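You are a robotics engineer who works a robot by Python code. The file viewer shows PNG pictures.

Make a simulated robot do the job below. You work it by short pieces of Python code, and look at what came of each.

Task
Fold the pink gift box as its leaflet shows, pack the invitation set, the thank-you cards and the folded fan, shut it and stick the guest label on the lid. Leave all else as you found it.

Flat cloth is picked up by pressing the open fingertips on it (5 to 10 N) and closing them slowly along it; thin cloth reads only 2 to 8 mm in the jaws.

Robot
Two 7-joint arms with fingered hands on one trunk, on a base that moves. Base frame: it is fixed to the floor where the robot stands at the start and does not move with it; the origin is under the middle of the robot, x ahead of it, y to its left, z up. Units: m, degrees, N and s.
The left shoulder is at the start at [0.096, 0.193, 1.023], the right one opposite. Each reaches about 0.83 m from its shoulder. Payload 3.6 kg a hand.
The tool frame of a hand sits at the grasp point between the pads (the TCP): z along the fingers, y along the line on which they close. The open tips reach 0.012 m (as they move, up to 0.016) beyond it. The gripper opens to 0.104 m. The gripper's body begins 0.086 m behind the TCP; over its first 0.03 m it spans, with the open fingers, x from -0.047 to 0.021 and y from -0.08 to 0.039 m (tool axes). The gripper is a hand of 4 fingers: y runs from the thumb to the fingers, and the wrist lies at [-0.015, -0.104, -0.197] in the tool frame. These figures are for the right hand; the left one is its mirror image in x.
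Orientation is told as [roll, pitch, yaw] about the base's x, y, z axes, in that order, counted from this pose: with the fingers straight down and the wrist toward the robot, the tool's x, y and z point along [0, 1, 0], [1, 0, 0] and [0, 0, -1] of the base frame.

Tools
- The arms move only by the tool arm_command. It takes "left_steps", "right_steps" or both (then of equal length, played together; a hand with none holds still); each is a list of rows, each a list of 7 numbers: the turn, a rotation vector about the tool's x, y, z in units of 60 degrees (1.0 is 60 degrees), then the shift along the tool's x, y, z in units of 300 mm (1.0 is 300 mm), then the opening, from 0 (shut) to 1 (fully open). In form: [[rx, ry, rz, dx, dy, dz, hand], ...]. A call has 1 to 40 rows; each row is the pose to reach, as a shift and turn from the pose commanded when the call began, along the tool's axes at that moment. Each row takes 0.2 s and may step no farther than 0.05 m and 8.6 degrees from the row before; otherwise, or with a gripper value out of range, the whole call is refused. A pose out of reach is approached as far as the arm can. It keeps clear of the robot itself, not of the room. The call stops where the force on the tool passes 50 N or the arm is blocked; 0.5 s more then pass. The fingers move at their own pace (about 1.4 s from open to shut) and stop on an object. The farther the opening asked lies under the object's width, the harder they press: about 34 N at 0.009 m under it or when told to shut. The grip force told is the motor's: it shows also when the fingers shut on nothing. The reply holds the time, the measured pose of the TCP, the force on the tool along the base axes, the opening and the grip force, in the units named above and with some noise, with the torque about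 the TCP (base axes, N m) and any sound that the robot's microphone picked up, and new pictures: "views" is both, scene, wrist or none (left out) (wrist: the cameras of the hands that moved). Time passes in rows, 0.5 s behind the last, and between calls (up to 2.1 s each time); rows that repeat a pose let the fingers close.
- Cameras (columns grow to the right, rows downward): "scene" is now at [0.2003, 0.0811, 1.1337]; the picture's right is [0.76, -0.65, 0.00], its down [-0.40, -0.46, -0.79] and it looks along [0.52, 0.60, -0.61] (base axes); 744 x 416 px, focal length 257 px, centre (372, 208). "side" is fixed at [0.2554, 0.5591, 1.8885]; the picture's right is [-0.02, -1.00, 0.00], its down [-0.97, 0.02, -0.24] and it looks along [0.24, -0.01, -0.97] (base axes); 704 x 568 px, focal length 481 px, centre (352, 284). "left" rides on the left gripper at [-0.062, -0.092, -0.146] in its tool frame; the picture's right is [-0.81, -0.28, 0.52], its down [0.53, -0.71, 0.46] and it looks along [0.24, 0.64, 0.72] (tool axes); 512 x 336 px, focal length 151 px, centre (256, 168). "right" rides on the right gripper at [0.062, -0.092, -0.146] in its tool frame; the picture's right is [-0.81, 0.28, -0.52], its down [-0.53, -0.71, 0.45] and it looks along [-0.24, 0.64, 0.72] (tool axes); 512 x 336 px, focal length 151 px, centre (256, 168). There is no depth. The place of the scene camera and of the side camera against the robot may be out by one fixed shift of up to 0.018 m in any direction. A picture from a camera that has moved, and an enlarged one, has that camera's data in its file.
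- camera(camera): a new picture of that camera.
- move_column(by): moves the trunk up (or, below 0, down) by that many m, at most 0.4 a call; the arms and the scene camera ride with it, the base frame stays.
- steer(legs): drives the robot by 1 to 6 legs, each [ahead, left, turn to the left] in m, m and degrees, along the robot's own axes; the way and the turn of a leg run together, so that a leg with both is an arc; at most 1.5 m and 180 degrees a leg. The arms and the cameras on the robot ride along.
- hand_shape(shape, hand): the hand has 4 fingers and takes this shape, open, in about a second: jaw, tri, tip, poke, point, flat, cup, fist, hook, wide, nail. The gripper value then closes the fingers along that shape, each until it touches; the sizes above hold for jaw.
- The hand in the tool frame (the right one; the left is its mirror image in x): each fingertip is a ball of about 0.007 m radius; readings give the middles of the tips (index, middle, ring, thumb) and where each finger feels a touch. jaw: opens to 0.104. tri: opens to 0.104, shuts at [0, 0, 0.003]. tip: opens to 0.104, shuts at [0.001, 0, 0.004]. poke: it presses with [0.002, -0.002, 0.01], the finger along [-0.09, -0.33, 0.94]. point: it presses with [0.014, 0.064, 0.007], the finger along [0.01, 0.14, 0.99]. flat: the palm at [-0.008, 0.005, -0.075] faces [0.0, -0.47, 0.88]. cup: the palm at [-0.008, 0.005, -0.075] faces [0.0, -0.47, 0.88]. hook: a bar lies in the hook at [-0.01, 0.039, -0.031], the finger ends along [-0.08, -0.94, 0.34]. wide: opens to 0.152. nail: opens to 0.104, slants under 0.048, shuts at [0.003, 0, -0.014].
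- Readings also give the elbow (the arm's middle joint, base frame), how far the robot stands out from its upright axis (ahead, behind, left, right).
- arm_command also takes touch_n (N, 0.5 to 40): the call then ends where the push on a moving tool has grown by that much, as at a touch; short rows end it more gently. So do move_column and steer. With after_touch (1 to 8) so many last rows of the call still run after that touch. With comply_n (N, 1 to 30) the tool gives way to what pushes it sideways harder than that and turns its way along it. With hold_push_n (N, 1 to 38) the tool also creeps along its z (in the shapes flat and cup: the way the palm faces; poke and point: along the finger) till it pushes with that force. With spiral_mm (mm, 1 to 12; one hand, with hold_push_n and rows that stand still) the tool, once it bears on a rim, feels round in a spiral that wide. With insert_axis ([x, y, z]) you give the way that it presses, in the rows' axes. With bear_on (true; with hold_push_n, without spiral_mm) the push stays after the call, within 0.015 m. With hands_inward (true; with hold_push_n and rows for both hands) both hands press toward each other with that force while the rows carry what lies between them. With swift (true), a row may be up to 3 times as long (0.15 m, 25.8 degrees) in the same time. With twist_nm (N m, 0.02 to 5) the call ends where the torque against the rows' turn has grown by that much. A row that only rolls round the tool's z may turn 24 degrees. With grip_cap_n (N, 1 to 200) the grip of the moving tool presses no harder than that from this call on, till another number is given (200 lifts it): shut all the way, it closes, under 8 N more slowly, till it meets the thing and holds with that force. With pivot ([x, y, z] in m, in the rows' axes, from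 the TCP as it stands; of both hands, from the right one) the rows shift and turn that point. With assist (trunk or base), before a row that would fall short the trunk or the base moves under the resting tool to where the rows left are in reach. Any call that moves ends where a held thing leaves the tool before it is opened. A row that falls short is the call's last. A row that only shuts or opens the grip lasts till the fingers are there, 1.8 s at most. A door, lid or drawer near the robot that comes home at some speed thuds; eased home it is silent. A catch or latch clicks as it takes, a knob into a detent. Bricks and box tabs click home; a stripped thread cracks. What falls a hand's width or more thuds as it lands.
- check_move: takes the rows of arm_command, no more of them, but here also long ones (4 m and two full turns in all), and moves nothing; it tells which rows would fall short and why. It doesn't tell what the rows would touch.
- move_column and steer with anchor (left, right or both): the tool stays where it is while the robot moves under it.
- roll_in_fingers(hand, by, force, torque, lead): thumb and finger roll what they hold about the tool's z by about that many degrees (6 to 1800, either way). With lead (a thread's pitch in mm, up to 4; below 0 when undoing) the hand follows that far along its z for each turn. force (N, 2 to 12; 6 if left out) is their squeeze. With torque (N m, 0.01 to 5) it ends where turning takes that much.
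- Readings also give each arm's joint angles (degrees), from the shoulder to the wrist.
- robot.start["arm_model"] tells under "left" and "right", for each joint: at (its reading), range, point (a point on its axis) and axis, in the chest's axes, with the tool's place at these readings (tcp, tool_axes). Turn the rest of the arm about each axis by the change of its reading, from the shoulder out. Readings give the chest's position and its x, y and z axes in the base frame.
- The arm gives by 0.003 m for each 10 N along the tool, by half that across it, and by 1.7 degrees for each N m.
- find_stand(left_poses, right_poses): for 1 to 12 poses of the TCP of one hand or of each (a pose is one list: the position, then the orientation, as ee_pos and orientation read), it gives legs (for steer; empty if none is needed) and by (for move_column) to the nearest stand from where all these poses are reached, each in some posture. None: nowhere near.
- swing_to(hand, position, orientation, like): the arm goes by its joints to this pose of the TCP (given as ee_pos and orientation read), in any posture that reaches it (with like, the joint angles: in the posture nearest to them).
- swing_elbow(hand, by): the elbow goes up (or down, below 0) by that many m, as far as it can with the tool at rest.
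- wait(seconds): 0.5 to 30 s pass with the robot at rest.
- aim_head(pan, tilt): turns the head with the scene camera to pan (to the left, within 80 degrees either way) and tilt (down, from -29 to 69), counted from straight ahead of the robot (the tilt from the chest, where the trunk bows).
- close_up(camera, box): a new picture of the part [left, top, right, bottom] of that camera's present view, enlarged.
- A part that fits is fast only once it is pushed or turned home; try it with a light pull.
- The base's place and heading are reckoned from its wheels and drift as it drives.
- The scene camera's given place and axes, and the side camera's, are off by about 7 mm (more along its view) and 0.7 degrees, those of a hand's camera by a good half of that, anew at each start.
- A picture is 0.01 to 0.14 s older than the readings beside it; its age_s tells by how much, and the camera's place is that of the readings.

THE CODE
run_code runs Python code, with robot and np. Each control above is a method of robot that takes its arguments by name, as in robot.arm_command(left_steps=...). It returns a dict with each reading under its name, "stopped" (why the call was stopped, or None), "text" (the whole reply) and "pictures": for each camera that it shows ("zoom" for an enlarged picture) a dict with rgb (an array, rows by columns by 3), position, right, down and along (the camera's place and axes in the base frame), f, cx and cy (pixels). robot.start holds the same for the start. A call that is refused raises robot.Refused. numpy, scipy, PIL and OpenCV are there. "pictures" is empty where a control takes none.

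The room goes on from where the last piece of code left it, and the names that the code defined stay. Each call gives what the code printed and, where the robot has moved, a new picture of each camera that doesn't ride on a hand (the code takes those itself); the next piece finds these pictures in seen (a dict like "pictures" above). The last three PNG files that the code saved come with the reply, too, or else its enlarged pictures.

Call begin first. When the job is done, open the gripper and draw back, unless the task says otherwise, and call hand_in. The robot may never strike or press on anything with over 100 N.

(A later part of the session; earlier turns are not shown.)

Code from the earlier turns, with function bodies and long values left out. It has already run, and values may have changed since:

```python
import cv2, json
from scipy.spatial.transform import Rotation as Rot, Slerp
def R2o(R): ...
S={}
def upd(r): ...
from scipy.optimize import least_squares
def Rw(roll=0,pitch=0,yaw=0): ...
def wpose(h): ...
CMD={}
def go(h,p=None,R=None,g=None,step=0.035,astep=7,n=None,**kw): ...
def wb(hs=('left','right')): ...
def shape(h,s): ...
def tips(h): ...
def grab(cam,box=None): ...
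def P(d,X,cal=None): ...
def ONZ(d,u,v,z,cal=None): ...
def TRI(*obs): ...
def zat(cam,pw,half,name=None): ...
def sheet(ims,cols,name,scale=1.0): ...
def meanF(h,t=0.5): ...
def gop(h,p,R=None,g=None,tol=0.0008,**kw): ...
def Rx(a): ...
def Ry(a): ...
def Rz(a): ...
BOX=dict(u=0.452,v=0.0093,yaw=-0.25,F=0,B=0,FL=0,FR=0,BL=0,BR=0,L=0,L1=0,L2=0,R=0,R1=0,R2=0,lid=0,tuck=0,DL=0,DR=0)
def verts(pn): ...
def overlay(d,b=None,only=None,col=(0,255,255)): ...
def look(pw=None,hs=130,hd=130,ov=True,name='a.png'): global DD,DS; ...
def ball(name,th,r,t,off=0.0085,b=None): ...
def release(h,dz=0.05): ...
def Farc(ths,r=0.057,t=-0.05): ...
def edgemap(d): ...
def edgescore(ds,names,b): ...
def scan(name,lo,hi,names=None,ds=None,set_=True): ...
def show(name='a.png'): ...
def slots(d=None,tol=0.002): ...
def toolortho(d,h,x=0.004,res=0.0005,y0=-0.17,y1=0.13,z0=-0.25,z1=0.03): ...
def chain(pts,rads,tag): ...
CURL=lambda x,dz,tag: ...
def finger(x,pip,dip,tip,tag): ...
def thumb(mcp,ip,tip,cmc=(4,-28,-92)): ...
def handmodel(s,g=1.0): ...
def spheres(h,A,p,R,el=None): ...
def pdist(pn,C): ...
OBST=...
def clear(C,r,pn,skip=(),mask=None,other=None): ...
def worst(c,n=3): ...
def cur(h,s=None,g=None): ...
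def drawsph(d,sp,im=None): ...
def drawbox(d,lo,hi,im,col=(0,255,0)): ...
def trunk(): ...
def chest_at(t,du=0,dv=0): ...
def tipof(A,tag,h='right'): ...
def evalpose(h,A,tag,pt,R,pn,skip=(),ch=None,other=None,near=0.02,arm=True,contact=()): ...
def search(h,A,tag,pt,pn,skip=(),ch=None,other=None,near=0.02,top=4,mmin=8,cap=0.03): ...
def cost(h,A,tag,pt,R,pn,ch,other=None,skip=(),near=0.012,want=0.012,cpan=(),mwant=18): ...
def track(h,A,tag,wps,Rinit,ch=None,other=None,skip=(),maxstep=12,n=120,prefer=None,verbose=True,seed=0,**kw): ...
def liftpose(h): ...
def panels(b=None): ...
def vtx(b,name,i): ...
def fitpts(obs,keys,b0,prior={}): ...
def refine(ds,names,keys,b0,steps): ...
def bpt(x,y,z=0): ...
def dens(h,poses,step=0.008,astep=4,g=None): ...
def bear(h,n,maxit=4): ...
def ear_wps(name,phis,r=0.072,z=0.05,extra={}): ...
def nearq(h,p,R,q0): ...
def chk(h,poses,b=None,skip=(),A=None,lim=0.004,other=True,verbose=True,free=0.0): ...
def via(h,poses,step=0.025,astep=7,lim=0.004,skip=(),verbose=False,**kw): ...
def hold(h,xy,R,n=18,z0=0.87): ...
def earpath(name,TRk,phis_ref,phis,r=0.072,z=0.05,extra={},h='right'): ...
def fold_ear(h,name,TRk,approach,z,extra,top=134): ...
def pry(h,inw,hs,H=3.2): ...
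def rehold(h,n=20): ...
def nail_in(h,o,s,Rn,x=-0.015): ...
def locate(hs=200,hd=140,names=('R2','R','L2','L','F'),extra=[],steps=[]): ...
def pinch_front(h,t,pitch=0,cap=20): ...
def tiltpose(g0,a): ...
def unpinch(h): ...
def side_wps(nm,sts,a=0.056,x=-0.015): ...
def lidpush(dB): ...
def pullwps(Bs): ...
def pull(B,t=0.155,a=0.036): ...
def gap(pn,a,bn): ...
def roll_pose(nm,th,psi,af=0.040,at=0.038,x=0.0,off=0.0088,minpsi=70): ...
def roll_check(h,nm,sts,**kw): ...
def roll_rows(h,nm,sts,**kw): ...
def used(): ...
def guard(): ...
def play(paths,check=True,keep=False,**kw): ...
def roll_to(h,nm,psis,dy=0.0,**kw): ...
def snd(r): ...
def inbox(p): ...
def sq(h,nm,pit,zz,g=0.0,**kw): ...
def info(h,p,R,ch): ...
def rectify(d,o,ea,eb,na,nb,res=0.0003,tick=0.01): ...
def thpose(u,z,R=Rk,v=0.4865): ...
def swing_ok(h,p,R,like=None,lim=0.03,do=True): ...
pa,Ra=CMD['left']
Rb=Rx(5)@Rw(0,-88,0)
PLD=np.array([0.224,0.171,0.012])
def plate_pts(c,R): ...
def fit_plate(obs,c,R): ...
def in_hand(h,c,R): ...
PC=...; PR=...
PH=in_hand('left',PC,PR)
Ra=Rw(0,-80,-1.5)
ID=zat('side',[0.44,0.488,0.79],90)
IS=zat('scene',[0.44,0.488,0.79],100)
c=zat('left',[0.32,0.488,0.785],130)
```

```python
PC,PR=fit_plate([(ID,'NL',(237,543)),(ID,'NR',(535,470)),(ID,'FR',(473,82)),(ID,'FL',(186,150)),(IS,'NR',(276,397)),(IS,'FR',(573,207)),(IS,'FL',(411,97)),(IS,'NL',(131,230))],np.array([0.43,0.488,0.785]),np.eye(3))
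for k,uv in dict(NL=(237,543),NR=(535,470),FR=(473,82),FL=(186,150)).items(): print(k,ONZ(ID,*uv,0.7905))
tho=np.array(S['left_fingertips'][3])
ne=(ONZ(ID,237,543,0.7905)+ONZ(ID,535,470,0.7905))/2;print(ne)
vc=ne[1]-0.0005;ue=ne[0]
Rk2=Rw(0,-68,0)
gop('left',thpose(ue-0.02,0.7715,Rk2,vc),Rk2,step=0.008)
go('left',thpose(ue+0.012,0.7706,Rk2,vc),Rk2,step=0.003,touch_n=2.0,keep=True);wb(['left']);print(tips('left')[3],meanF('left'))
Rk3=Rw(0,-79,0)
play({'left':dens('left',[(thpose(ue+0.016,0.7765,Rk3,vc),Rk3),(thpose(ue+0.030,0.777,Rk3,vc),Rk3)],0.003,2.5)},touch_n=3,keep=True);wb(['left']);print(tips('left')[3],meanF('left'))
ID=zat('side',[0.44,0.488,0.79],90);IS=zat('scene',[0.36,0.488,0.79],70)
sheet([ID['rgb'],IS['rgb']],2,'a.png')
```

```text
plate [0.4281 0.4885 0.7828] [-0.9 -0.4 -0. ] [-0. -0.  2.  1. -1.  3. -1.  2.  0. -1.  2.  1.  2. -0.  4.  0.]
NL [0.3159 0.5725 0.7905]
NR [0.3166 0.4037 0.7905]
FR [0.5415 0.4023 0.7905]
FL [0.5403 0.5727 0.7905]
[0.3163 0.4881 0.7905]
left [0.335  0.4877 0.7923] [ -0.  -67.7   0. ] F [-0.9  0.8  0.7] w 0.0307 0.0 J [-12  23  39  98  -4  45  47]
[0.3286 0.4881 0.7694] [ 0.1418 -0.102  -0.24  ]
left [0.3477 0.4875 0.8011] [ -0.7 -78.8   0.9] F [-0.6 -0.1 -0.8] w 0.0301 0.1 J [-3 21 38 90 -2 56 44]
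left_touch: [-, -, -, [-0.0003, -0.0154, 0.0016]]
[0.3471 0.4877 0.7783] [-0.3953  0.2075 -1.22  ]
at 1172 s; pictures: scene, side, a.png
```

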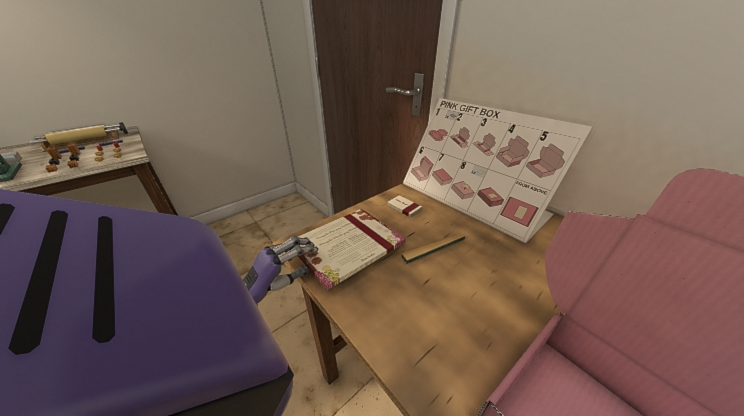

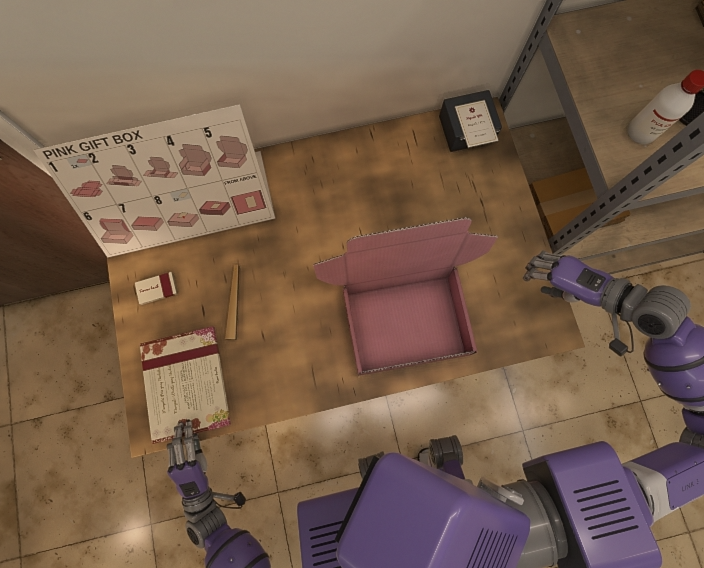

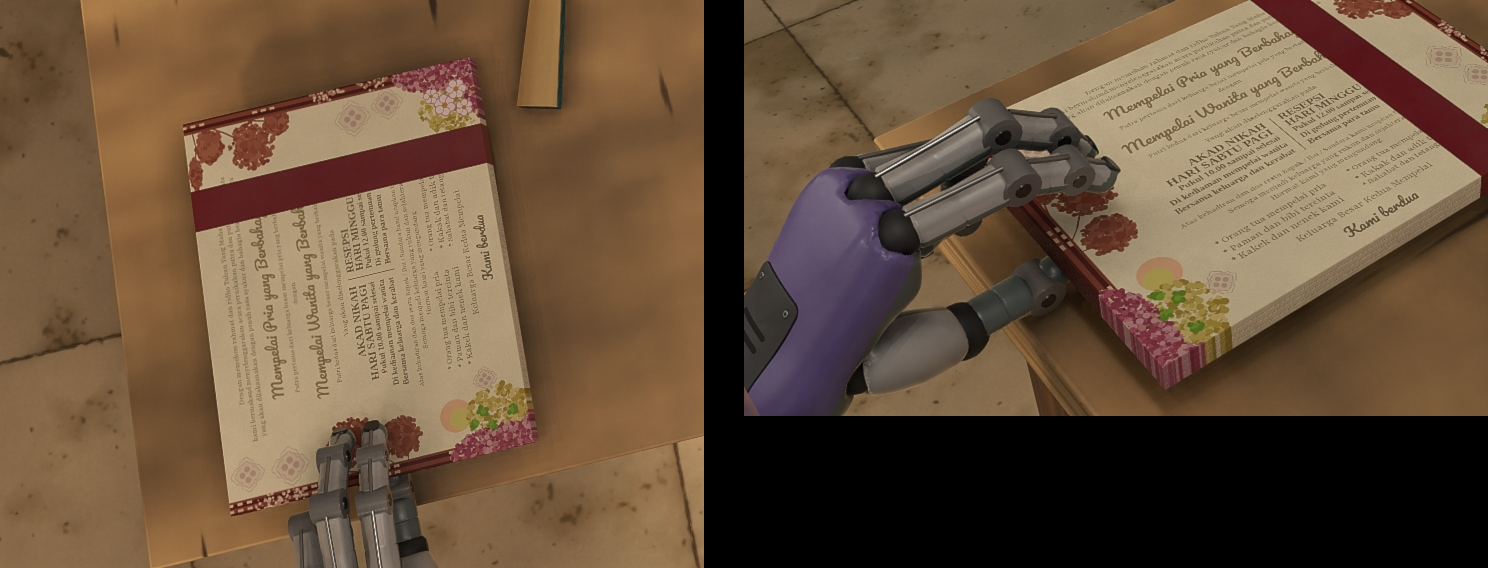

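```python
go('left',thpose(ue+0.013,0.777,Rk3,vc),Rk3,step=0.003,keep=True)
Rk2=Rw(0,-70,0)
go('left',thpose(ue+0.012,0.7712,Rk2,vc),Rk2,step=0.002,astep=2.5,keep=True);wb(['left']);print(tips('left')[3],meanF('left'))
for d_ in (0.018,0.024,0.030):
    go('left',thpose(ue+d_,0.7702,Rk2,vc),Rk2,step=0.002,touch_n=3,keep=True);print(tips('left')[3],meanF('left').round(1),S['left_touch'])
ID=zat('side',[0.44,0.488,0.79],90);IS=zat('scene',[0.36,0.488,0.79],70)
sheet([ID['rgb'],IS['rgb']],2,'a.png')
```

```text
left [0.3325 0.487  0.7947] [ -0.8 -69.9   1. ] F [ 1.   0.5 -1.7] w 0.0314 0.1 J [-11  22  39  96  -3  48  46]
left_touch: [-, -, -, [0.0006, -0.0174, -0.0016]]
[0.3276 0.4866 0.7716] [-0.1537 -0.0489 -1.49  ]
[0.3345 0.4867 0.7708] [-0.5 -0.6 -0.2] [None, None, None, [-0.0006, -0.0173, 0.0003]]
[0.3396 0.4876 0.7719] [-0.6  0.5  0.3] [None, None, None, [-0.0011, -0.0338, -0.0168]]
[0.3455 0.4864 0.7702] [-0.7  0.1 -0.6] [None, None, None, [-0.0006, -0.0296, -0.0191]]
at 1180 s; pictures: scene, side, a.png
```

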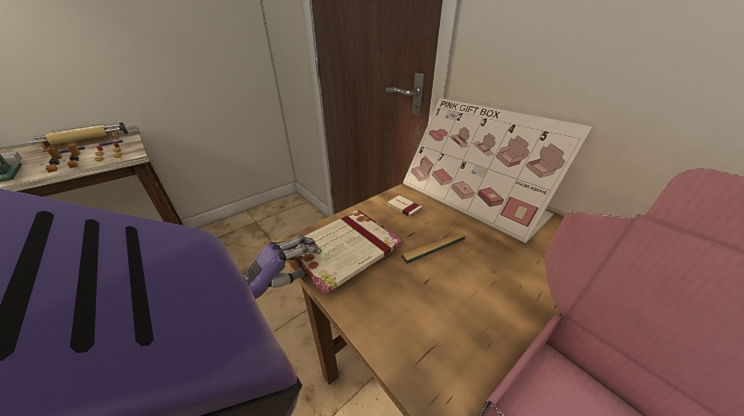

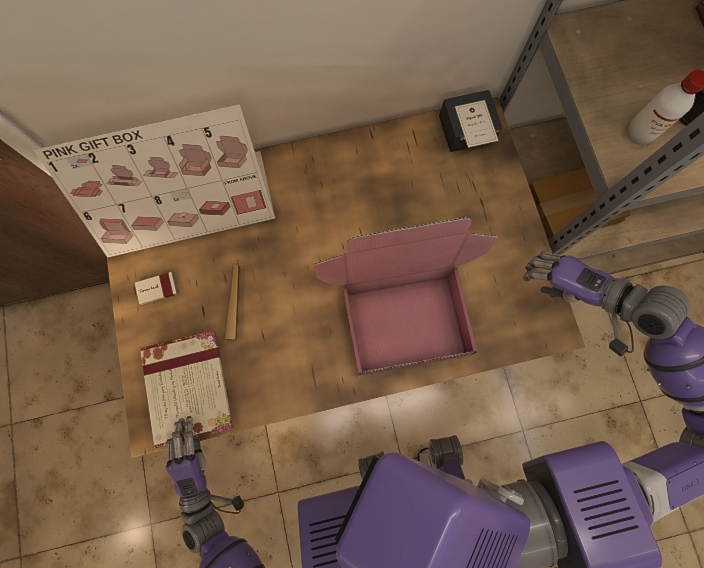

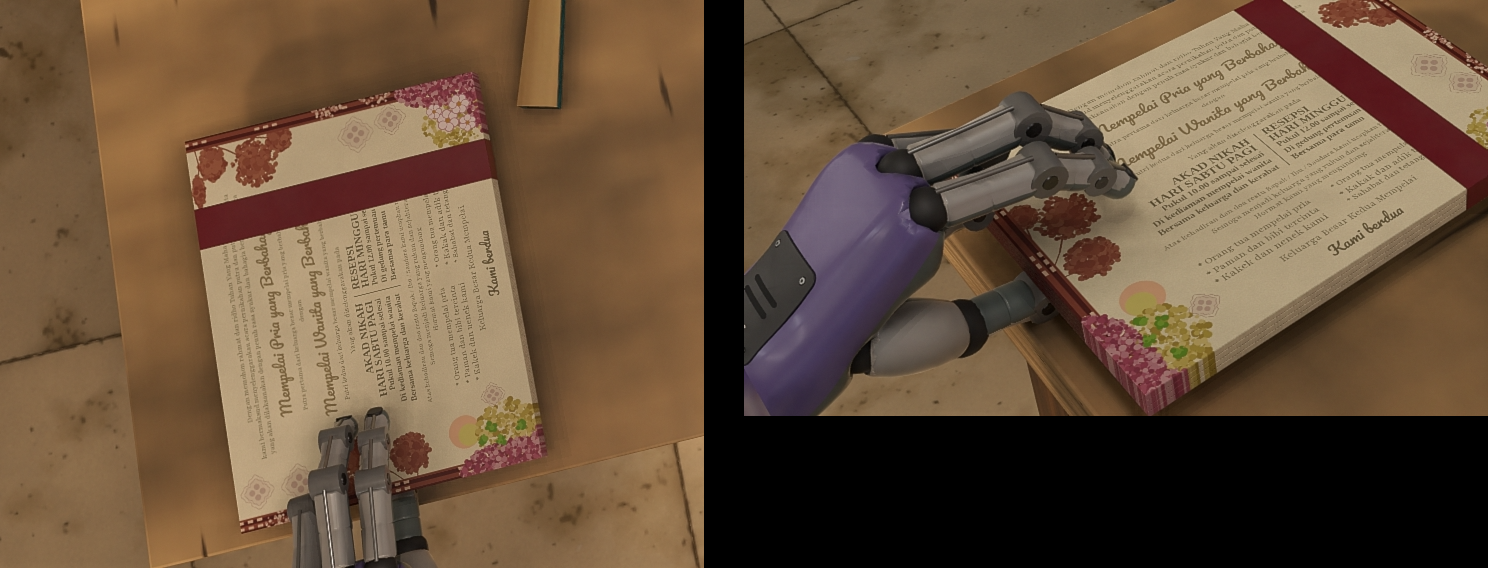

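```python
Rk3=Rw(0,-84,0)
play({'left':dens('left',[(thpose(ue+0.030,0.776,Rw(0,-74,0),vc),Rw(0,-74,0)),(thpose(ue+0.030,0.782,Rk3,vc),Rk3)],0.003,2.5)},touch_n=4,keep=True);wb(['left'])
pa,Ra=CMD['left']
r=go('left',pa+[0,0,-0.002],Ra,g=0.0,n=6,keep=True);wb(['left']);print(S['left_fingertips'],meanF('left'))
go('left',pa+[0.0,0,0.025],Rw(0,-86,0),step=0.005,keep=True)
go('left',pa+[0.01,0,0.075],Rw(0,-88,0),step=0.007,astep=2,keep=True);print(meanF('left',0.6),S['left_moment']);wb(['left']);print(S['left_fingertips'])
ID=zat('side',[0.44,0.488,0.84],90);IS=zat('scene',[0.44,0.488,0.84],100);IL=grab('left')
sheet([ID['rgb'],IS['rgb'],IL['rgb']],2,'a.png')
```

```text
left [0.3462 0.4868 0.8045] [ -4.5 -83.6   4.7] F [-0.4  0.5 -1.3] w 0.0312 0.0 J [-1 20 38 87  0 61 42]
left_touch: [-, -, -, [0.0, -0.0171, 0.0017]]
left [0.3449 0.4859 0.8046] [ -3.6 -83.6   3.9] F [-0.5  0.2  0. ] w 0.003 33.9 J [ 0 20 38 86  0 61 42]
left_touch: [[-0.008, -0.0008, 0.0032], [0.0092, -0.0013, 0.002], -, [-0.0002, -0.0131, 0.0016]]
[[-0.0077, 0.0025, 0.0031], [0.0089, 0.0029, 0.0027], [0.0252, -0.0044, -0.0651], [-0.0009, -0.0183, 0.002]] [0.7774 0.6208 0.05  ]
[ 0.0684 -0.301  -2.11  ] [-0.03, 0.24, 0.01]
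left [0.3563 0.4879 0.8809] [ -3.7 -87.7   3.9] F [ 0.4  0.6 -2.7] w 0.0029 34.3 J [-3 21 42 99  3 53 44]
left_touch: [[-0.0078, -0.0006, 0.0028], [0.0086, -0.0003, 0.0029], -, [-0.0006, -0.0134, 0.0023]]
[[-0.0076, 0.0031, 0.0044], [0.0099, 0.0036, 0.004], [0.0252, -0.0044, -0.0651], [-0.0014, -0.0176, 0.0026]]
at 1189 s; pictures: scene, side, a.png
```

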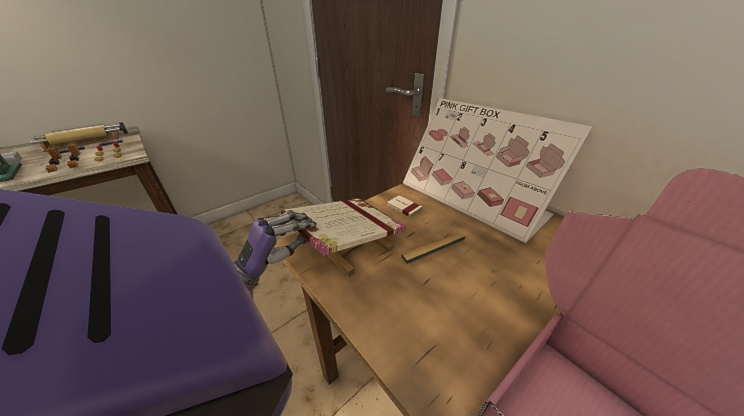

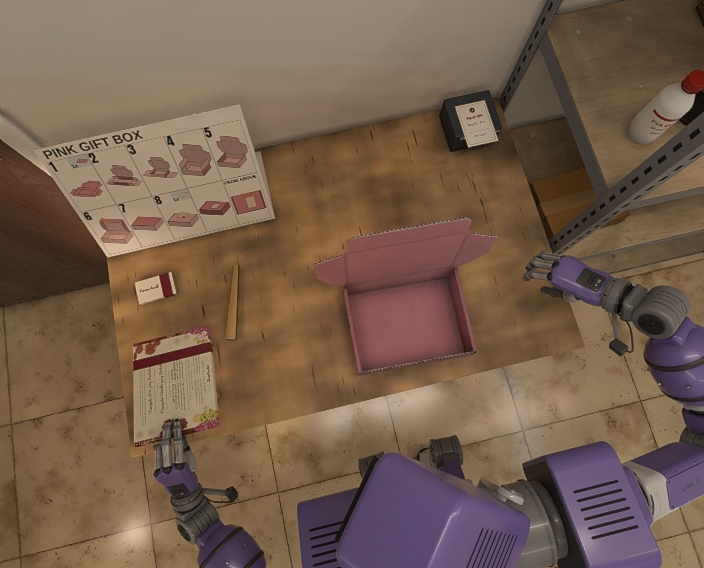

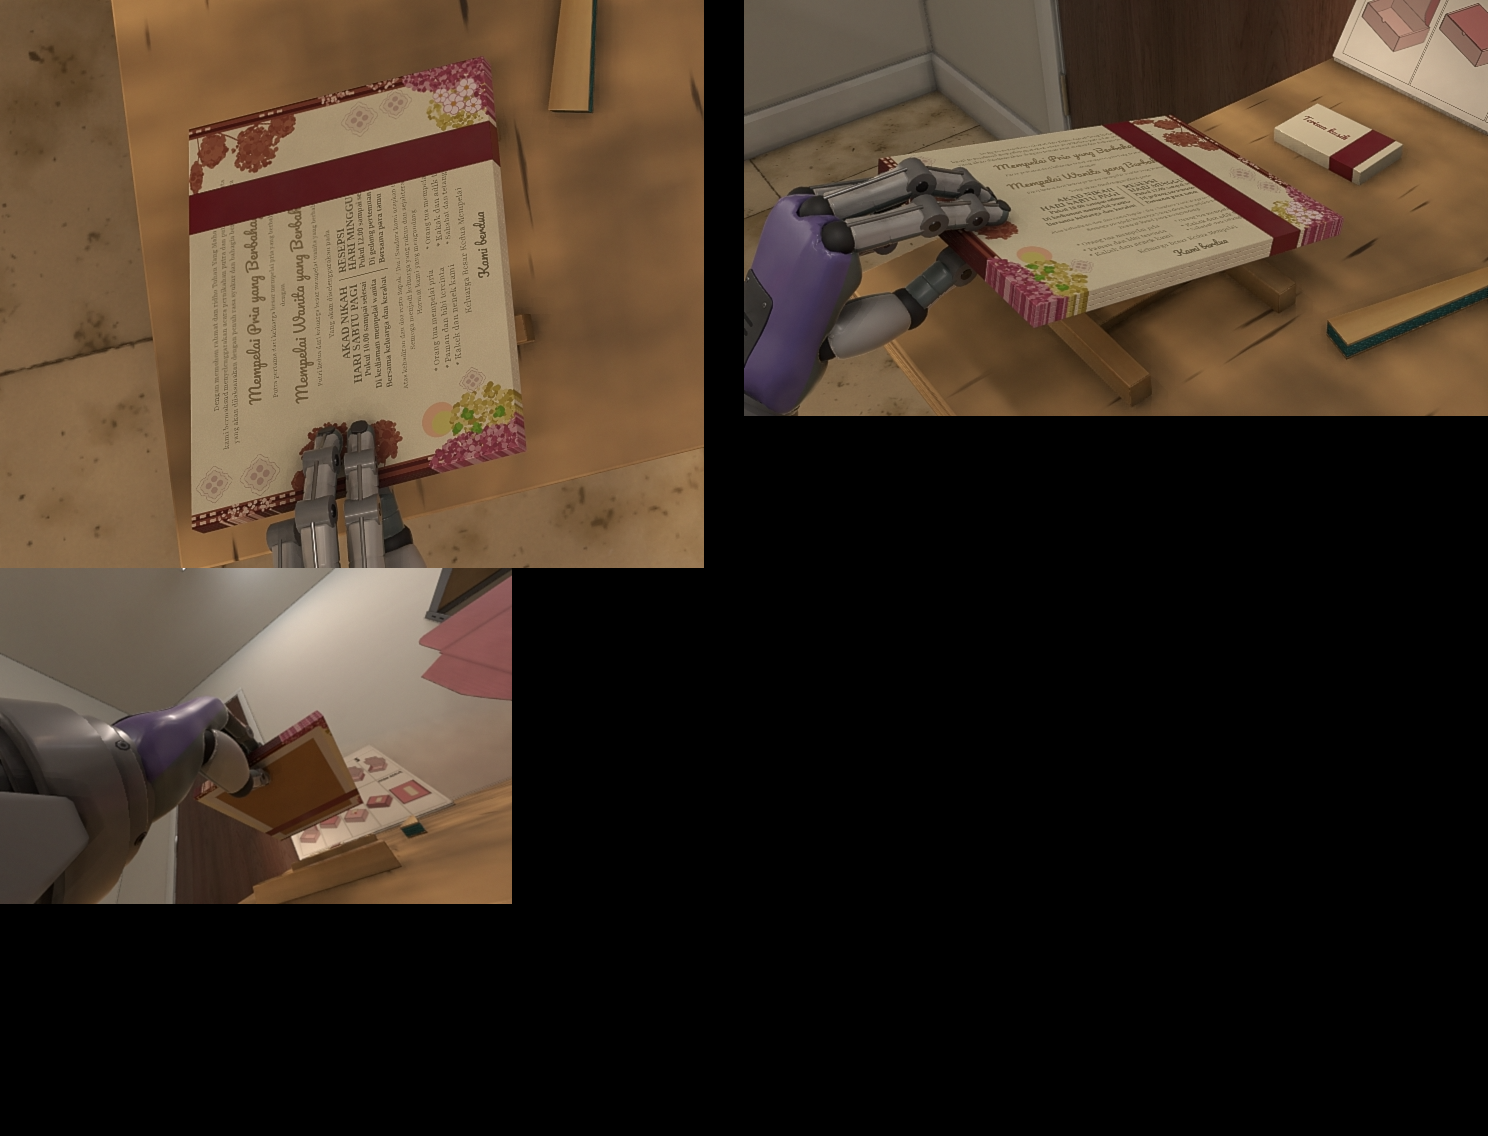

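```python
PLD=np.array([0.2245,0.170,0.012])
PC,PR=fit_plate([(ID,'NL',(192,519)),(ID,'NR',(513,441)),(ID,'nr',(526,451)),(ID,'FR',(486,57)),(ID,'FL',(189,129)),(IS,'NR',(290,302)),(IS,'nr',(291,327)),(IS,'FR',(597,218)),(IS,'FL',(425,115)),(IS,'NL',(134,159)),(IL,'NR',(320,143)),(IL,'fr',(361,234)),(IL,'fl',(273,272))],np.array([0.44,0.488,0.84]),Ry(15))
PH=in_hand('left',PC,PR);print(PH,[(PR.T@(t-PC)).round(4) for t in tips('left')])
EDG=[('NL','NR'),('NR','FR'),('FR','FL'),('FL','NL'),('nl','nr'),('nr','fr'),('fr','fl'),('fl','nl'),('NL','nl'),('NR','nr'),('FR','fr'),('FL','fl')]
def ov_plate(d,c,R,im=None):
    im=(d['rgb'] if im is None else im).copy();pp=plate_pts(c,R)
    for a,b in EDG: cv2.line(im,tuple((P(d,pp[a])*8).astype(int)),tuple((P(d,pp[b])*8).astype(int)),(0,255,0),1,cv2.LINE_AA,3)
    return im
def plate_now(h='left'):
    p,Rh=wpose(h);return p+Rh@PH[0],Rh@PH[1]
def hand_for(c,R): Rh=R@PH[1].T;return c-Rh@PH[0],Rh
def plate_clear(c,R):
    g=np.array([(a,b,z) for a in np.linspace(-1,1,23) for b in np.linspace(-1,1,18) for z in(-1,1) if abs(a)==1 or abs(b)==1 or True])*PLD/2
    X=c+g@R.T;return clear(X,np.zeros(len(X)),panels(),('plate',))
def in_box(theta,yfar,zfar,x=0.002):
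    """plate tilted by theta, lower far edge at box y=yfar and zfar over the floor"""
    R=Rz(BOX['yaw']-90)@Ry(theta);e=bpt(x,yfar,0.0015+zfar);return e-R@np.array([PLD[0]/2,0,-PLD[2]/2]),R
OBST.pop('plate',None)
wp=[hand_for(np.array([0.47,0.46,0.90]),Ry(17)),hand_for(np.array([0.47,0.33,0.92]),Rz(-45)@Ry(20)),hand_for(np.array([0.445,0.17,0.93]),Rz(-88)@Ry(22)),hand_for(*in_box(26,-0.06,0.11,-0.015)),hand_for(*in_box(36,-0.10,0.06,-0.003)),hand_for(*in_box(42,-0.107,0.004))]
q=np.array(S['left_joint angles']);A=handmodel('jaw',0.1)
for p,Rh in dens('left',wp,0.05,12):
    q2,m,el=nearq('left',p,Rh,q);q=q if q2 is None else q2
    C,r,tg=spheres('left',A,p,Rh,el)
    print(p.round(3),R2o(Rh).round(),'m',round(m),q.round().astype(int),'| hand',worst(clear(C,r,panels(),(),None,cur('right')),2),'| plate',worst(plate_clear(p+Rh@PH[0],Rh@PH[1]),2))
sheet([ov_plate(d,PC,PR) for d in (ID,IS,IL)],2,'a.png')
```

```text
plate [0.4416 0.4869 0.8507] [-1.4 15.1  0.2] [-1. 10.  4.  6. -2.  1. -4.  1.  0.  1.  7.  3.  3. -1.  4. -1.  6. -0.  7. -0. -4.  0.  2.  1.  8.  1.]
(array([-0.0012, -0.0268,  0.0864]), array([[ 0.0003,  0.9998,  0.0215],
       [-0.2224, -0.0209,  0.9747],
       [ 0.975 , -0.0051,  0.2223]])) [array([-0.0866, -0.0066,  0.0108]), array([-0.0871,  0.0109,  0.0115]), array([-0.1527,  0.0267, -0.0113]), array([-0.0838,  0.    , -0.0097])]
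Traceback (most recent call last):
  File "code146", line 21, in <module>
    for p,Rh in dens('left',wp,0.05,12):
        ^^^^
ValueError: too many values to unpack (expected 2)
at 1189 s; pictures: none, as the robot has not moved
```

```python
def carry_check(wp,step=0.05,astep=12):
    q=np.array(S['left_joint angles']);A=handmodel('jaw',0.1)
    for e in dens('left',wp,step,astep):
        p,Rh=e[:2];q2,m,el=nearq('left',p,Rh,q);q=q if q2 is None else q2
        C,r,tg=spheres('left',A,p,Rh,el)
        print(p.round(3),R2o(Rh).round(),'m',round(m),q.round().astype(int),'| hand',worst(clear(C,r,panels(),(),None,cur('right')),2),'| plate',worst(plate_clear(p+Rh@PH[0],Rh@PH[1]),2))
carry_check(wp)
sheet([ov_plate(d,PC,PR) for d in (ID,IS,IL)],2,'a.png')
```

```text
[0.371 0.474 0.907] [ 11. -87. -11.] m 38 [ -4  22  42 106   3  46  44] | hand table:93 bat1:109 | plate bat2:65 fan:73
[0.386 0.461 0.933] [ 16. -86. -16.] m 32 [ -5  24  42 112   5  39  42] | hand table:99 bat1:131 | plate fan:89 bat2:91
[0.392 0.443 0.939] [ 16. -85. -27.] m 36 [ -6  30  41 108   3  46  51] | hand table:107 bat1:136 | plate fan:90 bat2:96
[0.399 0.425 0.945] [ 14. -84. -37.] m 40 [ -5  37  40 104   2  53  59] | hand table:98 bat1:136 | plate fan:93 bat2:105
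[0.406 0.407 0.951] [ 12. -83. -46.] m 45 [-3 44 36 99  1 60 65] | hand table:87 bat1:128 | plate fan:97 table:111
[0.412 0.389 0.957] [  9. -83. -55.] m 47 [ 2 51 31 94  2 68 70] | hand table:80 bat1:108 | plate fan:101 DL:108
[0.42  0.355 0.961] [ 10. -82. -66.] m 42 [10 55 22 92  0 73 74] | hand table:79 bat1:85 | plate L:75 L1:75
[0.428 0.32  0.964] [  9. -82. -76.] m 37 [22 58 10 89 -1 78 77] | hand bat1:71 table:81 | plate DL:45 L1:49
[0.436 0.286 0.967] [  8. -81. -86.] m 32 [36 59 -5 86 -2 83 81] | hand bat1:72 table:80 | plate DL:14 L1:43
[0.443 0.251 0.97 ] [  7. -81. -95.] m 28 [ 52  58 -20  82  -2  87  84] | hand bat1:70 table:82 | plate lid:39 DL:39
[0.446 0.207 0.971] [  7. -80. -96.] m 34 [ 54  56 -24  87  -4  81  83] | hand bat1:73 table:83 | plate lid:37 DL:42
[0.45  0.163 0.972] [  6. -79. -97.] m 40 [ 58  55 -30  92  -5  75  81] | hand bat1:73 table:85 | plate lid:36 DL:44
[0.453 0.119 0.973] [  5. -78. -97.] m 46 [ 60  50 -31  95 -11  69  84] | hand bat1:75 table:82 | plate lid:34 F:42
[0.456 0.075 0.974] [  5. -77. -98.] m 48 [ 65  47 -37  96 -12  64  83] | hand DL:83 table:84 | plate lid:32 F:40
[0.46  0.045 0.964] [  3. -72. -96.] m 47 [ 70  46 -44  97 -15  59  84] | hand DL:72 lid:87 | plate F:15 lid:23
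[0.465 0.015 0.953] [  3. -67. -96.] m 46 [ 75  45 -50  98 -18  53  86] | hand DL:60 lid:74 | plate F:6 R2:15
[ 0.469 -0.007  0.913] [  2. -61. -95.] m 48 [ 78  43 -57  96 -23  51  85] | hand DL:51 lid:62 | plate base:4 table:7
at 1189 s; pictures: a.png
```

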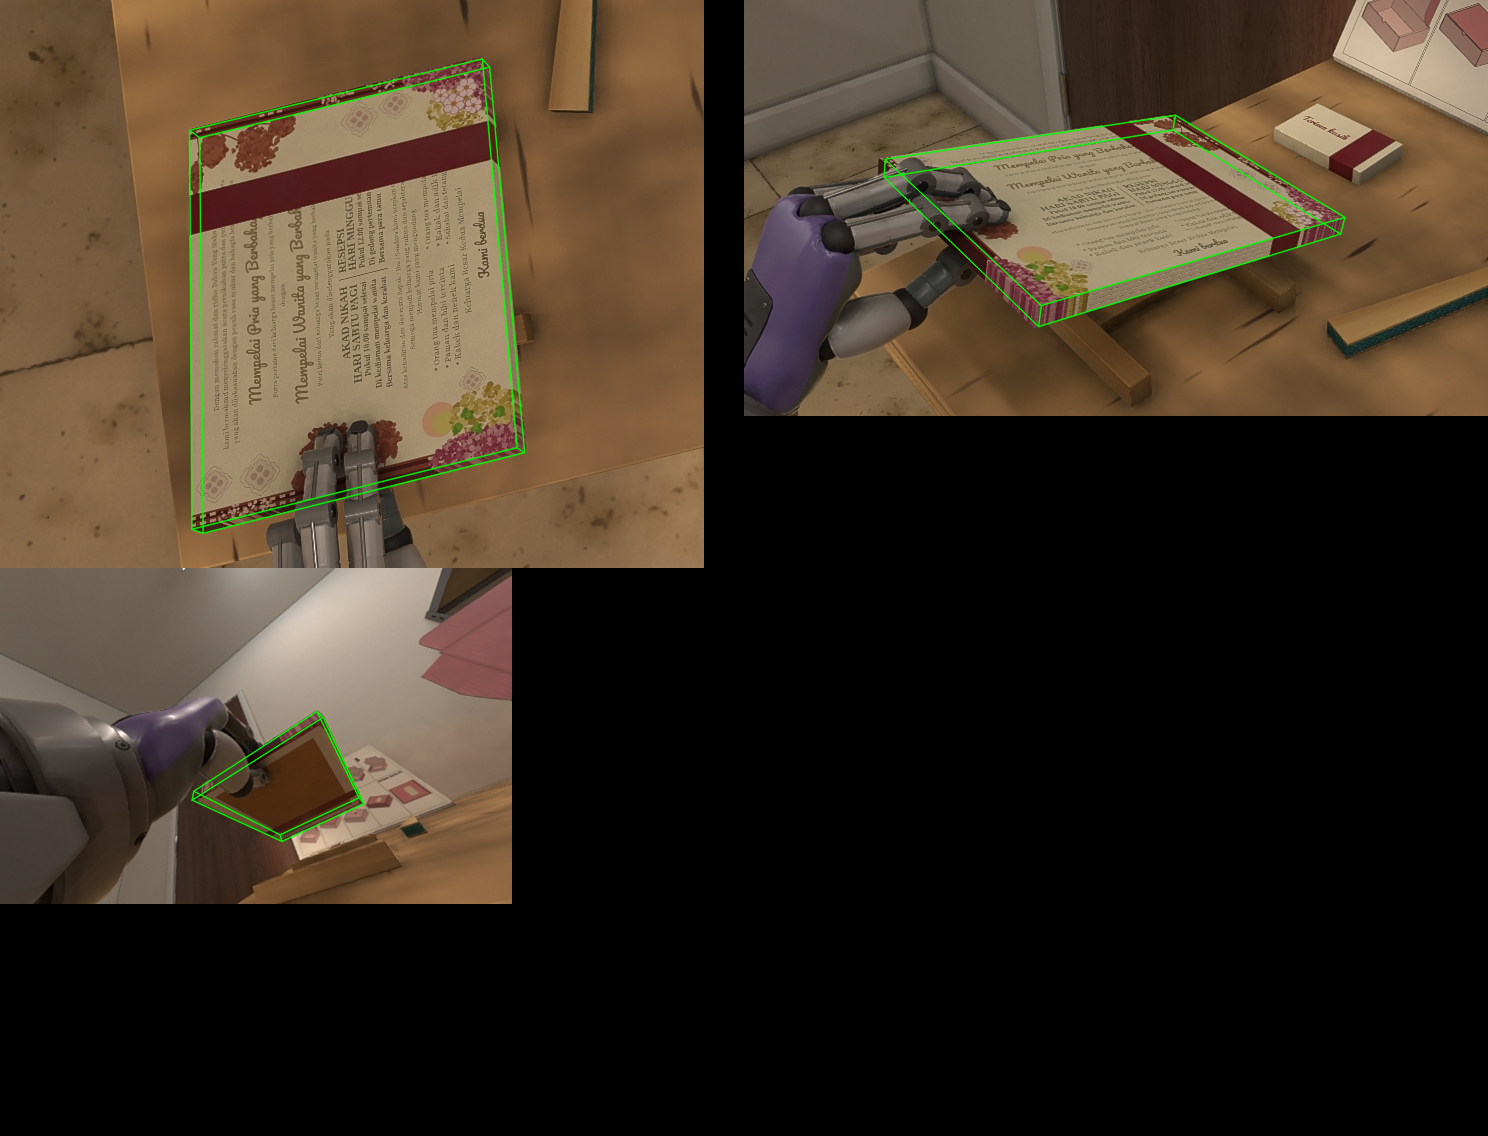

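```python
wp=[hand_for(np.array([0.47,0.46,0.90]),Ry(17)),hand_for(np.array([0.465,0.36,0.92]),Rz(-45)@Ry(21)),hand_for(np.array([0.44,0.23,0.93]),Rz(-90)@Ry(24)),hand_for(*in_box(27,-0.07,0.10,-0.012))]
for e in dens('left',wp,0.02,5):
    c=plate_clear(e[0]+e[1]@PH[0],e[1]@PH[1]);assert min(c.values())>0.02,worst(c)
r=play({'left':dens('left',wp,0.014,3.5)},keep=True);wb(['left']);print(S['left_fingertips'])
upd(robot.aim_head(pan=0,tilt=42))
def look3(hs=150,hd=110,pw=None):
    global DS,DD,DL_
    pw=bpt(0,0,0.08) if pw is None else pw
    DS=zat('scene',pw,hs);DD=zat('side',pw,hd);DL_=grab('left')
look3()
PC,PR=plate_now()
sheet([ov_plate(d,PC,PR,overlay(d)) for d in (DS,DD,DL_)],2,'a.png')
```

```text
left [0.4602 0.0652 0.9673] [  2.5 -75.9 -95.6] F [-1.1  0.4 -2.3] w 0.0029 33.8 J [ 62  41 -31  95 -20  64  90]
left_touch: [[-0.0089, -0.0011, 0.0021], [0.0093, -0.001, 0.0028], -, [-0.0001, -0.0144, 0.0029]]
[[-0.0091, 0.0029, 0.0025], [0.009, 0.0017, 0.0032], [0.0252, -0.0044, -0.0651], [-0.0002, -0.0177, 0.0012]]
at 1201 s; pictures: scene, side, a.png
```

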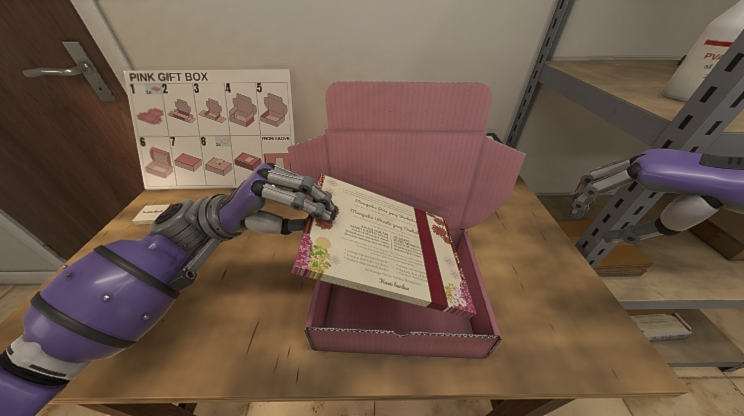

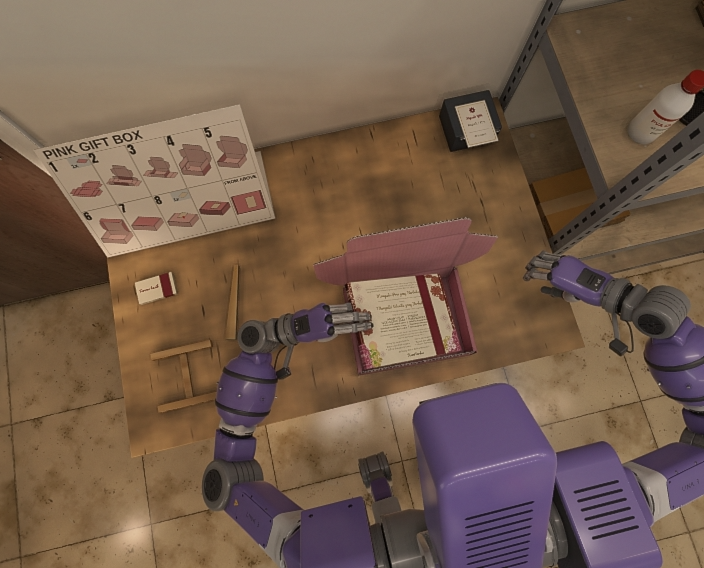

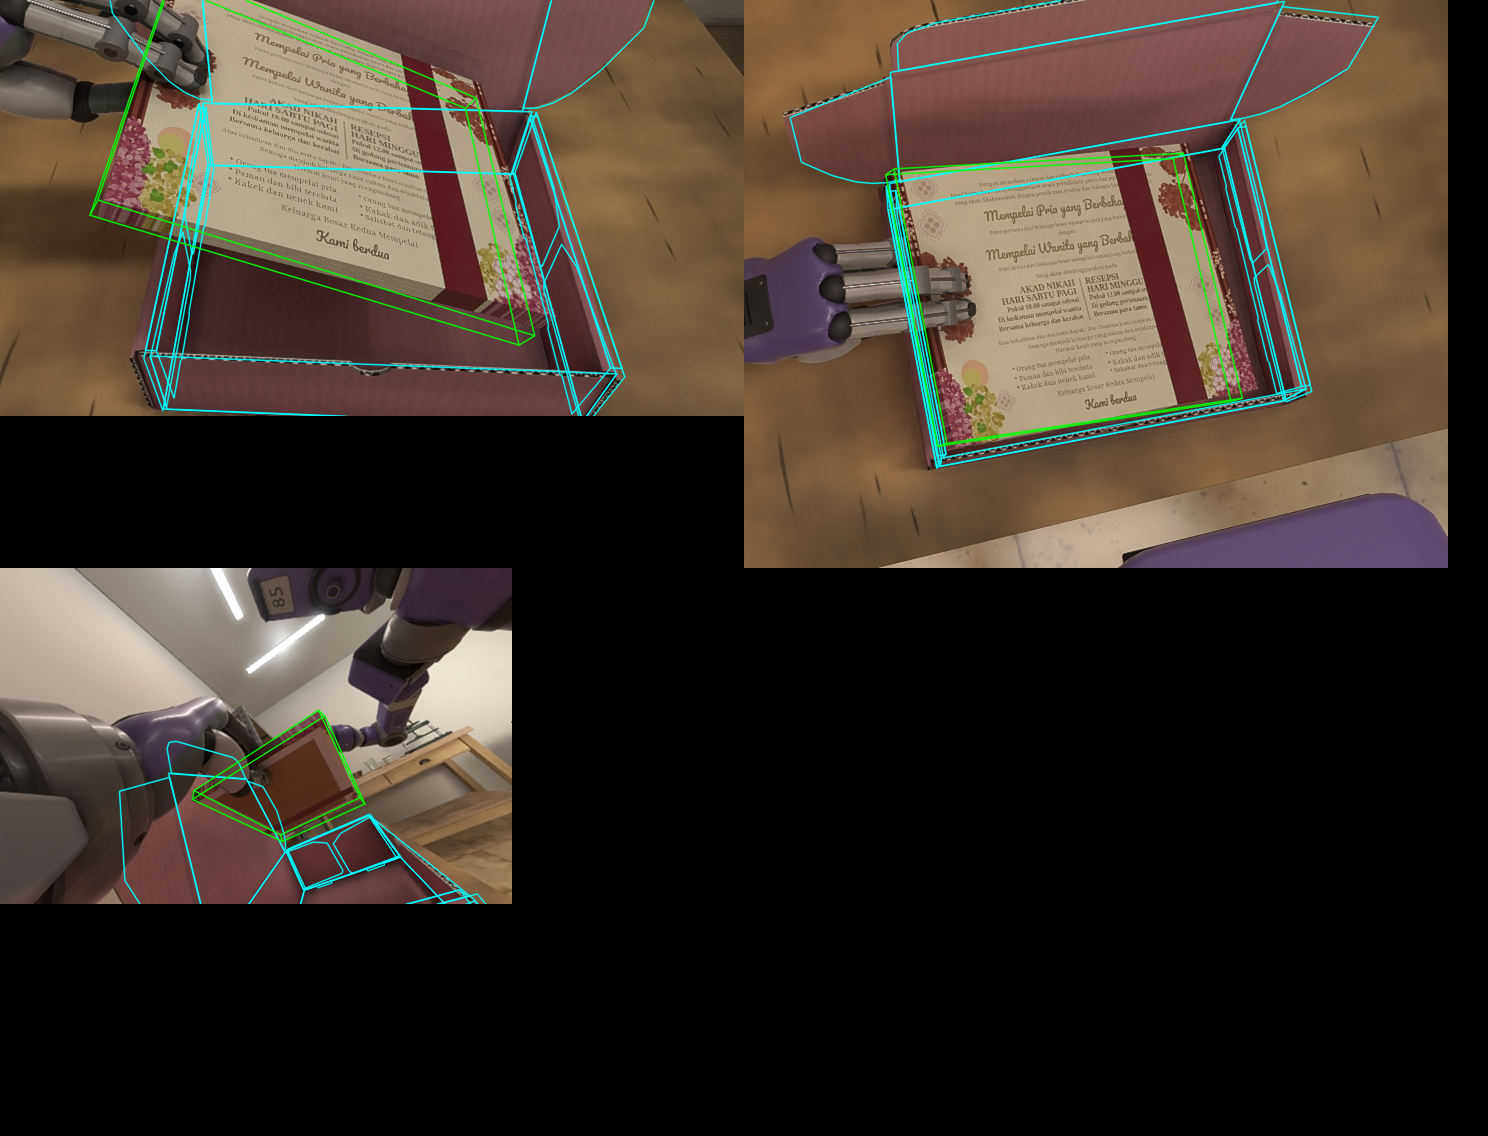

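```python
PC,PR=fit_plate([(DS,'NR',(98,203)),(DS,'FR',(547,313)),(DS,'fr',(536,327)),(DS,'FL',(473,79)),(DD,'FL',(442,144)),(DD,'FR',(514,394)),(DD,'NL',(153,171)),(DD,'NR',(203,450))],PC,PR)
def big(d,c,R,pts_,half=28,z=6):
    out=[]
    for pt in pts_:
        q=P(d,pt);M=np.array([[z,0,half*z-q[0]*z],[0,z,half*z-q[1]*z]]);im=cv2.warpAffine(d['rgb'],M,(2*half*z,2*half*z),flags=cv2.INTER_CUBIC);im=(255*(im/255.)**0.7).astype(np.uint8)
        cv2.drawMarker(im,(half*z,half*z),(0,255,0),cv2.MARKER_CROSS,14,1);cv2.putText(im,'%d,%d'%tuple(q.round()),(3,14),0,0.45,(255,255,0),1);out.append(im)
    return out
pp=plate_pts(PC,PR)
cs=[bpt(sx*0.098,sy*0.1315,0.0755) for sx,sy in((-1,1),(-1,-1),(1,-1))]
sheet(big(DS,PC,PR,[pp[k] for k in('NR','FR','FL')]+cs,20,6)+big(DD,PC,PR,[pp[k] for k in('NR','FR','FL')]+cs,20,6),6,'a.png')
```

```text
plate [ 0.4547 -0.0131  0.9291] [  0.2  24.5 -90.6] [-1. -0.  4.  4. -1.  0.  6.  0.  0. -2. -5. -5. -8.  3.  4. -1.]
at 1201 s; pictures: a.png
```

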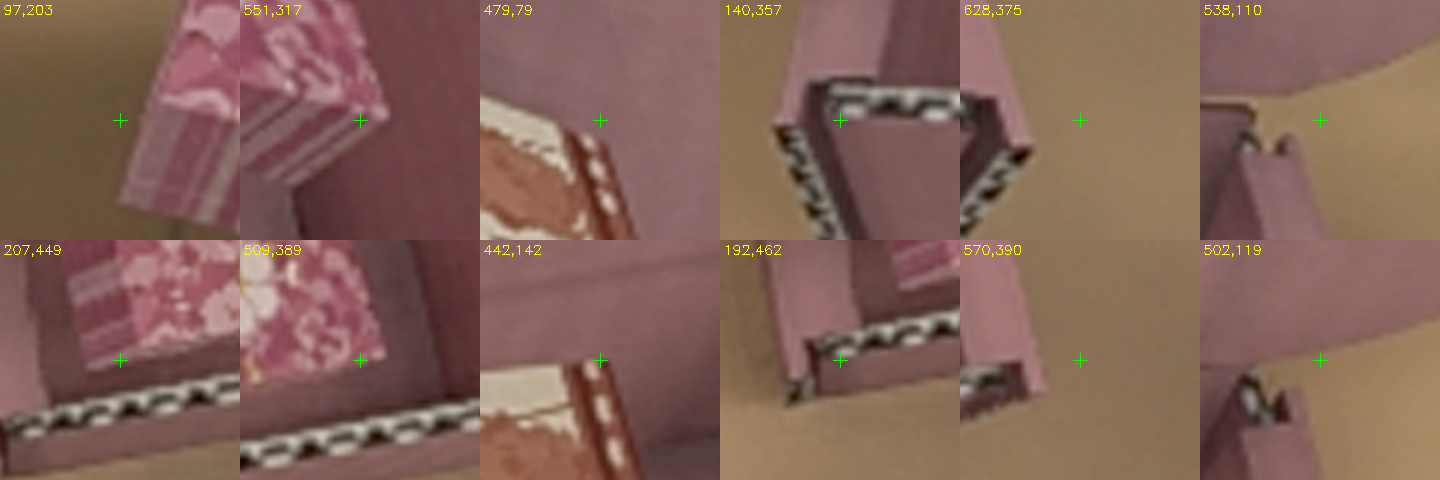

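```python
PC,PR=fit_plate([(DS,'NR',(102.8,199.2)),(DS,'nr',(97,216.5)),(DS,'FR',(555.7,316.5)),(DS,'fr',(539.7,327.8)),(DS,'FL',(478.2,81.2)),(DD,'FL',(442.2,142.2)),(DD,'FR',(513.2,388.5)),(DD,'NR',(209.8,446.2)),(DD,'nr',(201.7,450.7))],PC,PR)
for nm,a,b in [('FL',(129.3,357.8),(183.5,465)),('FR',(620.2,379.7),(564.3,395)),('BR',(533.5,112.5),(498.7,123.7))]:
    x,e=TRI((DS,*a),(DD,*b));print(nm,x,e,inbox(x),'side only',inbox(ONZ(DD,*b,0.837)))
for nm,a,b in [('NR',(102.8,199.2),(209.8,446.2)),('FR',(555.7,316.5),(513.2,388.5)),('FL',(478.2,81.2),(442.2,142.2))]:
    x,e=TRI((DS,*a),(DD,*b));print(nm,x,e,plate_pts(PC,PR)[nm])
PH2=in_hand('left',PC,PR);print(PH,PH2,[(PR.T@(t-PC)).round(4) for t in tips('left')])
```

```text
plate [ 0.4551 -0.0146  0.9279] [ -1.2  24.6 -90.7] [ 0.  1. -1. -0. -0. -0.  0. -1.  1.  1.  0.  1. -1. -1.  1.  0.  0. -1.]
FL [0.3721 0.1002 0.8377] [0. 0.] [-0.0986  0.1374  0.0752] side only [-0.0986  0.1375  0.0745]
FR [ 0.3586 -0.1637  0.8378] [0.0001 0.0001] [-0.1003 -0.1268  0.0753] side only [-0.1003 -0.1271  0.0745]
BR [ 0.5536 -0.173   0.8388] [0.0004 0.0004] [ 0.0949 -0.1274  0.0763] side only [ 0.0952 -0.1283  0.0745]
NR [0.372  0.0857 0.9812] [0.0001 0.0001] [0.3715 0.0853 0.9816]
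FR [ 0.3683 -0.1188  0.8888] [0.0001 0.0001] [ 0.3689 -0.1188  0.8882]
FL [ 0.5394 -0.1191  0.8855] [0.0003 0.0003] [ 0.5388 -0.1196  0.8851]
(array([-0.0012, -0.0268,  0.0864]), array([[ 0.0003,  0.9998,  0.0215],
       [-0.2224, -0.0209,  0.9747],
       [ 0.975 , -0.0051,  0.2223]])) (array([-0.0011, -0.0185,  0.0874]), array([[ 0.0326,  0.9984,  0.0467],
       [-0.1827, -0.04  ,  0.9823],
       [ 0.9826, -0.0405,  0.1811]])) [array([-0.0876, -0.0054,  0.0052]), array([-0.0861,  0.0127,  0.005 ]), array([-0.1516,  0.0319, -0.0126]), array([-0.0848,  0.0043, -0.0148])]
at 1201 s; pictures: none, as the robot has not moved
```

```python
BOX.update(u=0.463,v=-0.0362,yaw=-2.85);PH=PH2
wp=[hand_for(*in_box(33,-0.092,0.085,0.001)),hand_for(*in_box(38,-0.100,0.05,0.002)),hand_for(*in_box(40,-0.105,0.014,0.003))]
carry_check(wp,0.03,6)
r=play({'left':dens('left',wp,0.006,2)},keep=True,touch_n=2.5);wb(['left'])
look3(hs=150,hd=100,pw=bpt(0,0,0.05));PC,PR=plate_now();pp=plate_pts(PC,PR)
sheet([ov_plate(d,PC,PR) for d in (DS,DD)],2,'a.png')
sheet(big(DS,PC,PR,[pp[k] for k in('NR','FR','FL','NL')],20,6)+big(DD,PC,PR,[pp[k] for k in('NR','FR','FL','NL')],20,6),4,'b.png')
```

```text
[0.465 0.05  0.967] [  4. -72. -98.] m 49 [ 66  40 -33  95 -25  64  93] | hand DL:65 lid:82 | plate lid:19 F:29
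[0.471 0.036 0.966] [  3. -67. -99.] m 50 [ 72  41 -40  94 -25  62  94] | hand DL:54 lid:70 | plate lid:13 F:18
[0.472 0.017 0.945] [  2. -62. -98.] m 50 [ 75  41 -45  94 -28  59  94] | hand DL:46 lid:62 | plate B:10 F:11
[0.472 0.012 0.929] [  2. -61. -98.] m 51 [ 74  40 -46  93 -30  59  93] | hand DL:44 lid:59 | plate B:9 lid:11
[0.472 0.007 0.914] [  2. -60. -98.] m 52 [ 73  39 -46  92 -32  60  93] | hand DL:42 lid:56 | plate B:8 R2:10
left [0.4744 0.0079 0.915 ] [  1.2 -60.6 -97. ] F [-0.   0.3 -2.5] w 0.0034 34.2 J [ 72  38 -44  91 -34  61  94]
left_touch: [[-0.0086, -0.0004, 0.0018], [0.0087, -0.0016, 0.0017], -, [0.0004, -0.0138, 0.0038]]
at 1205 s; pictures: scene, side, a.png, b.png
```

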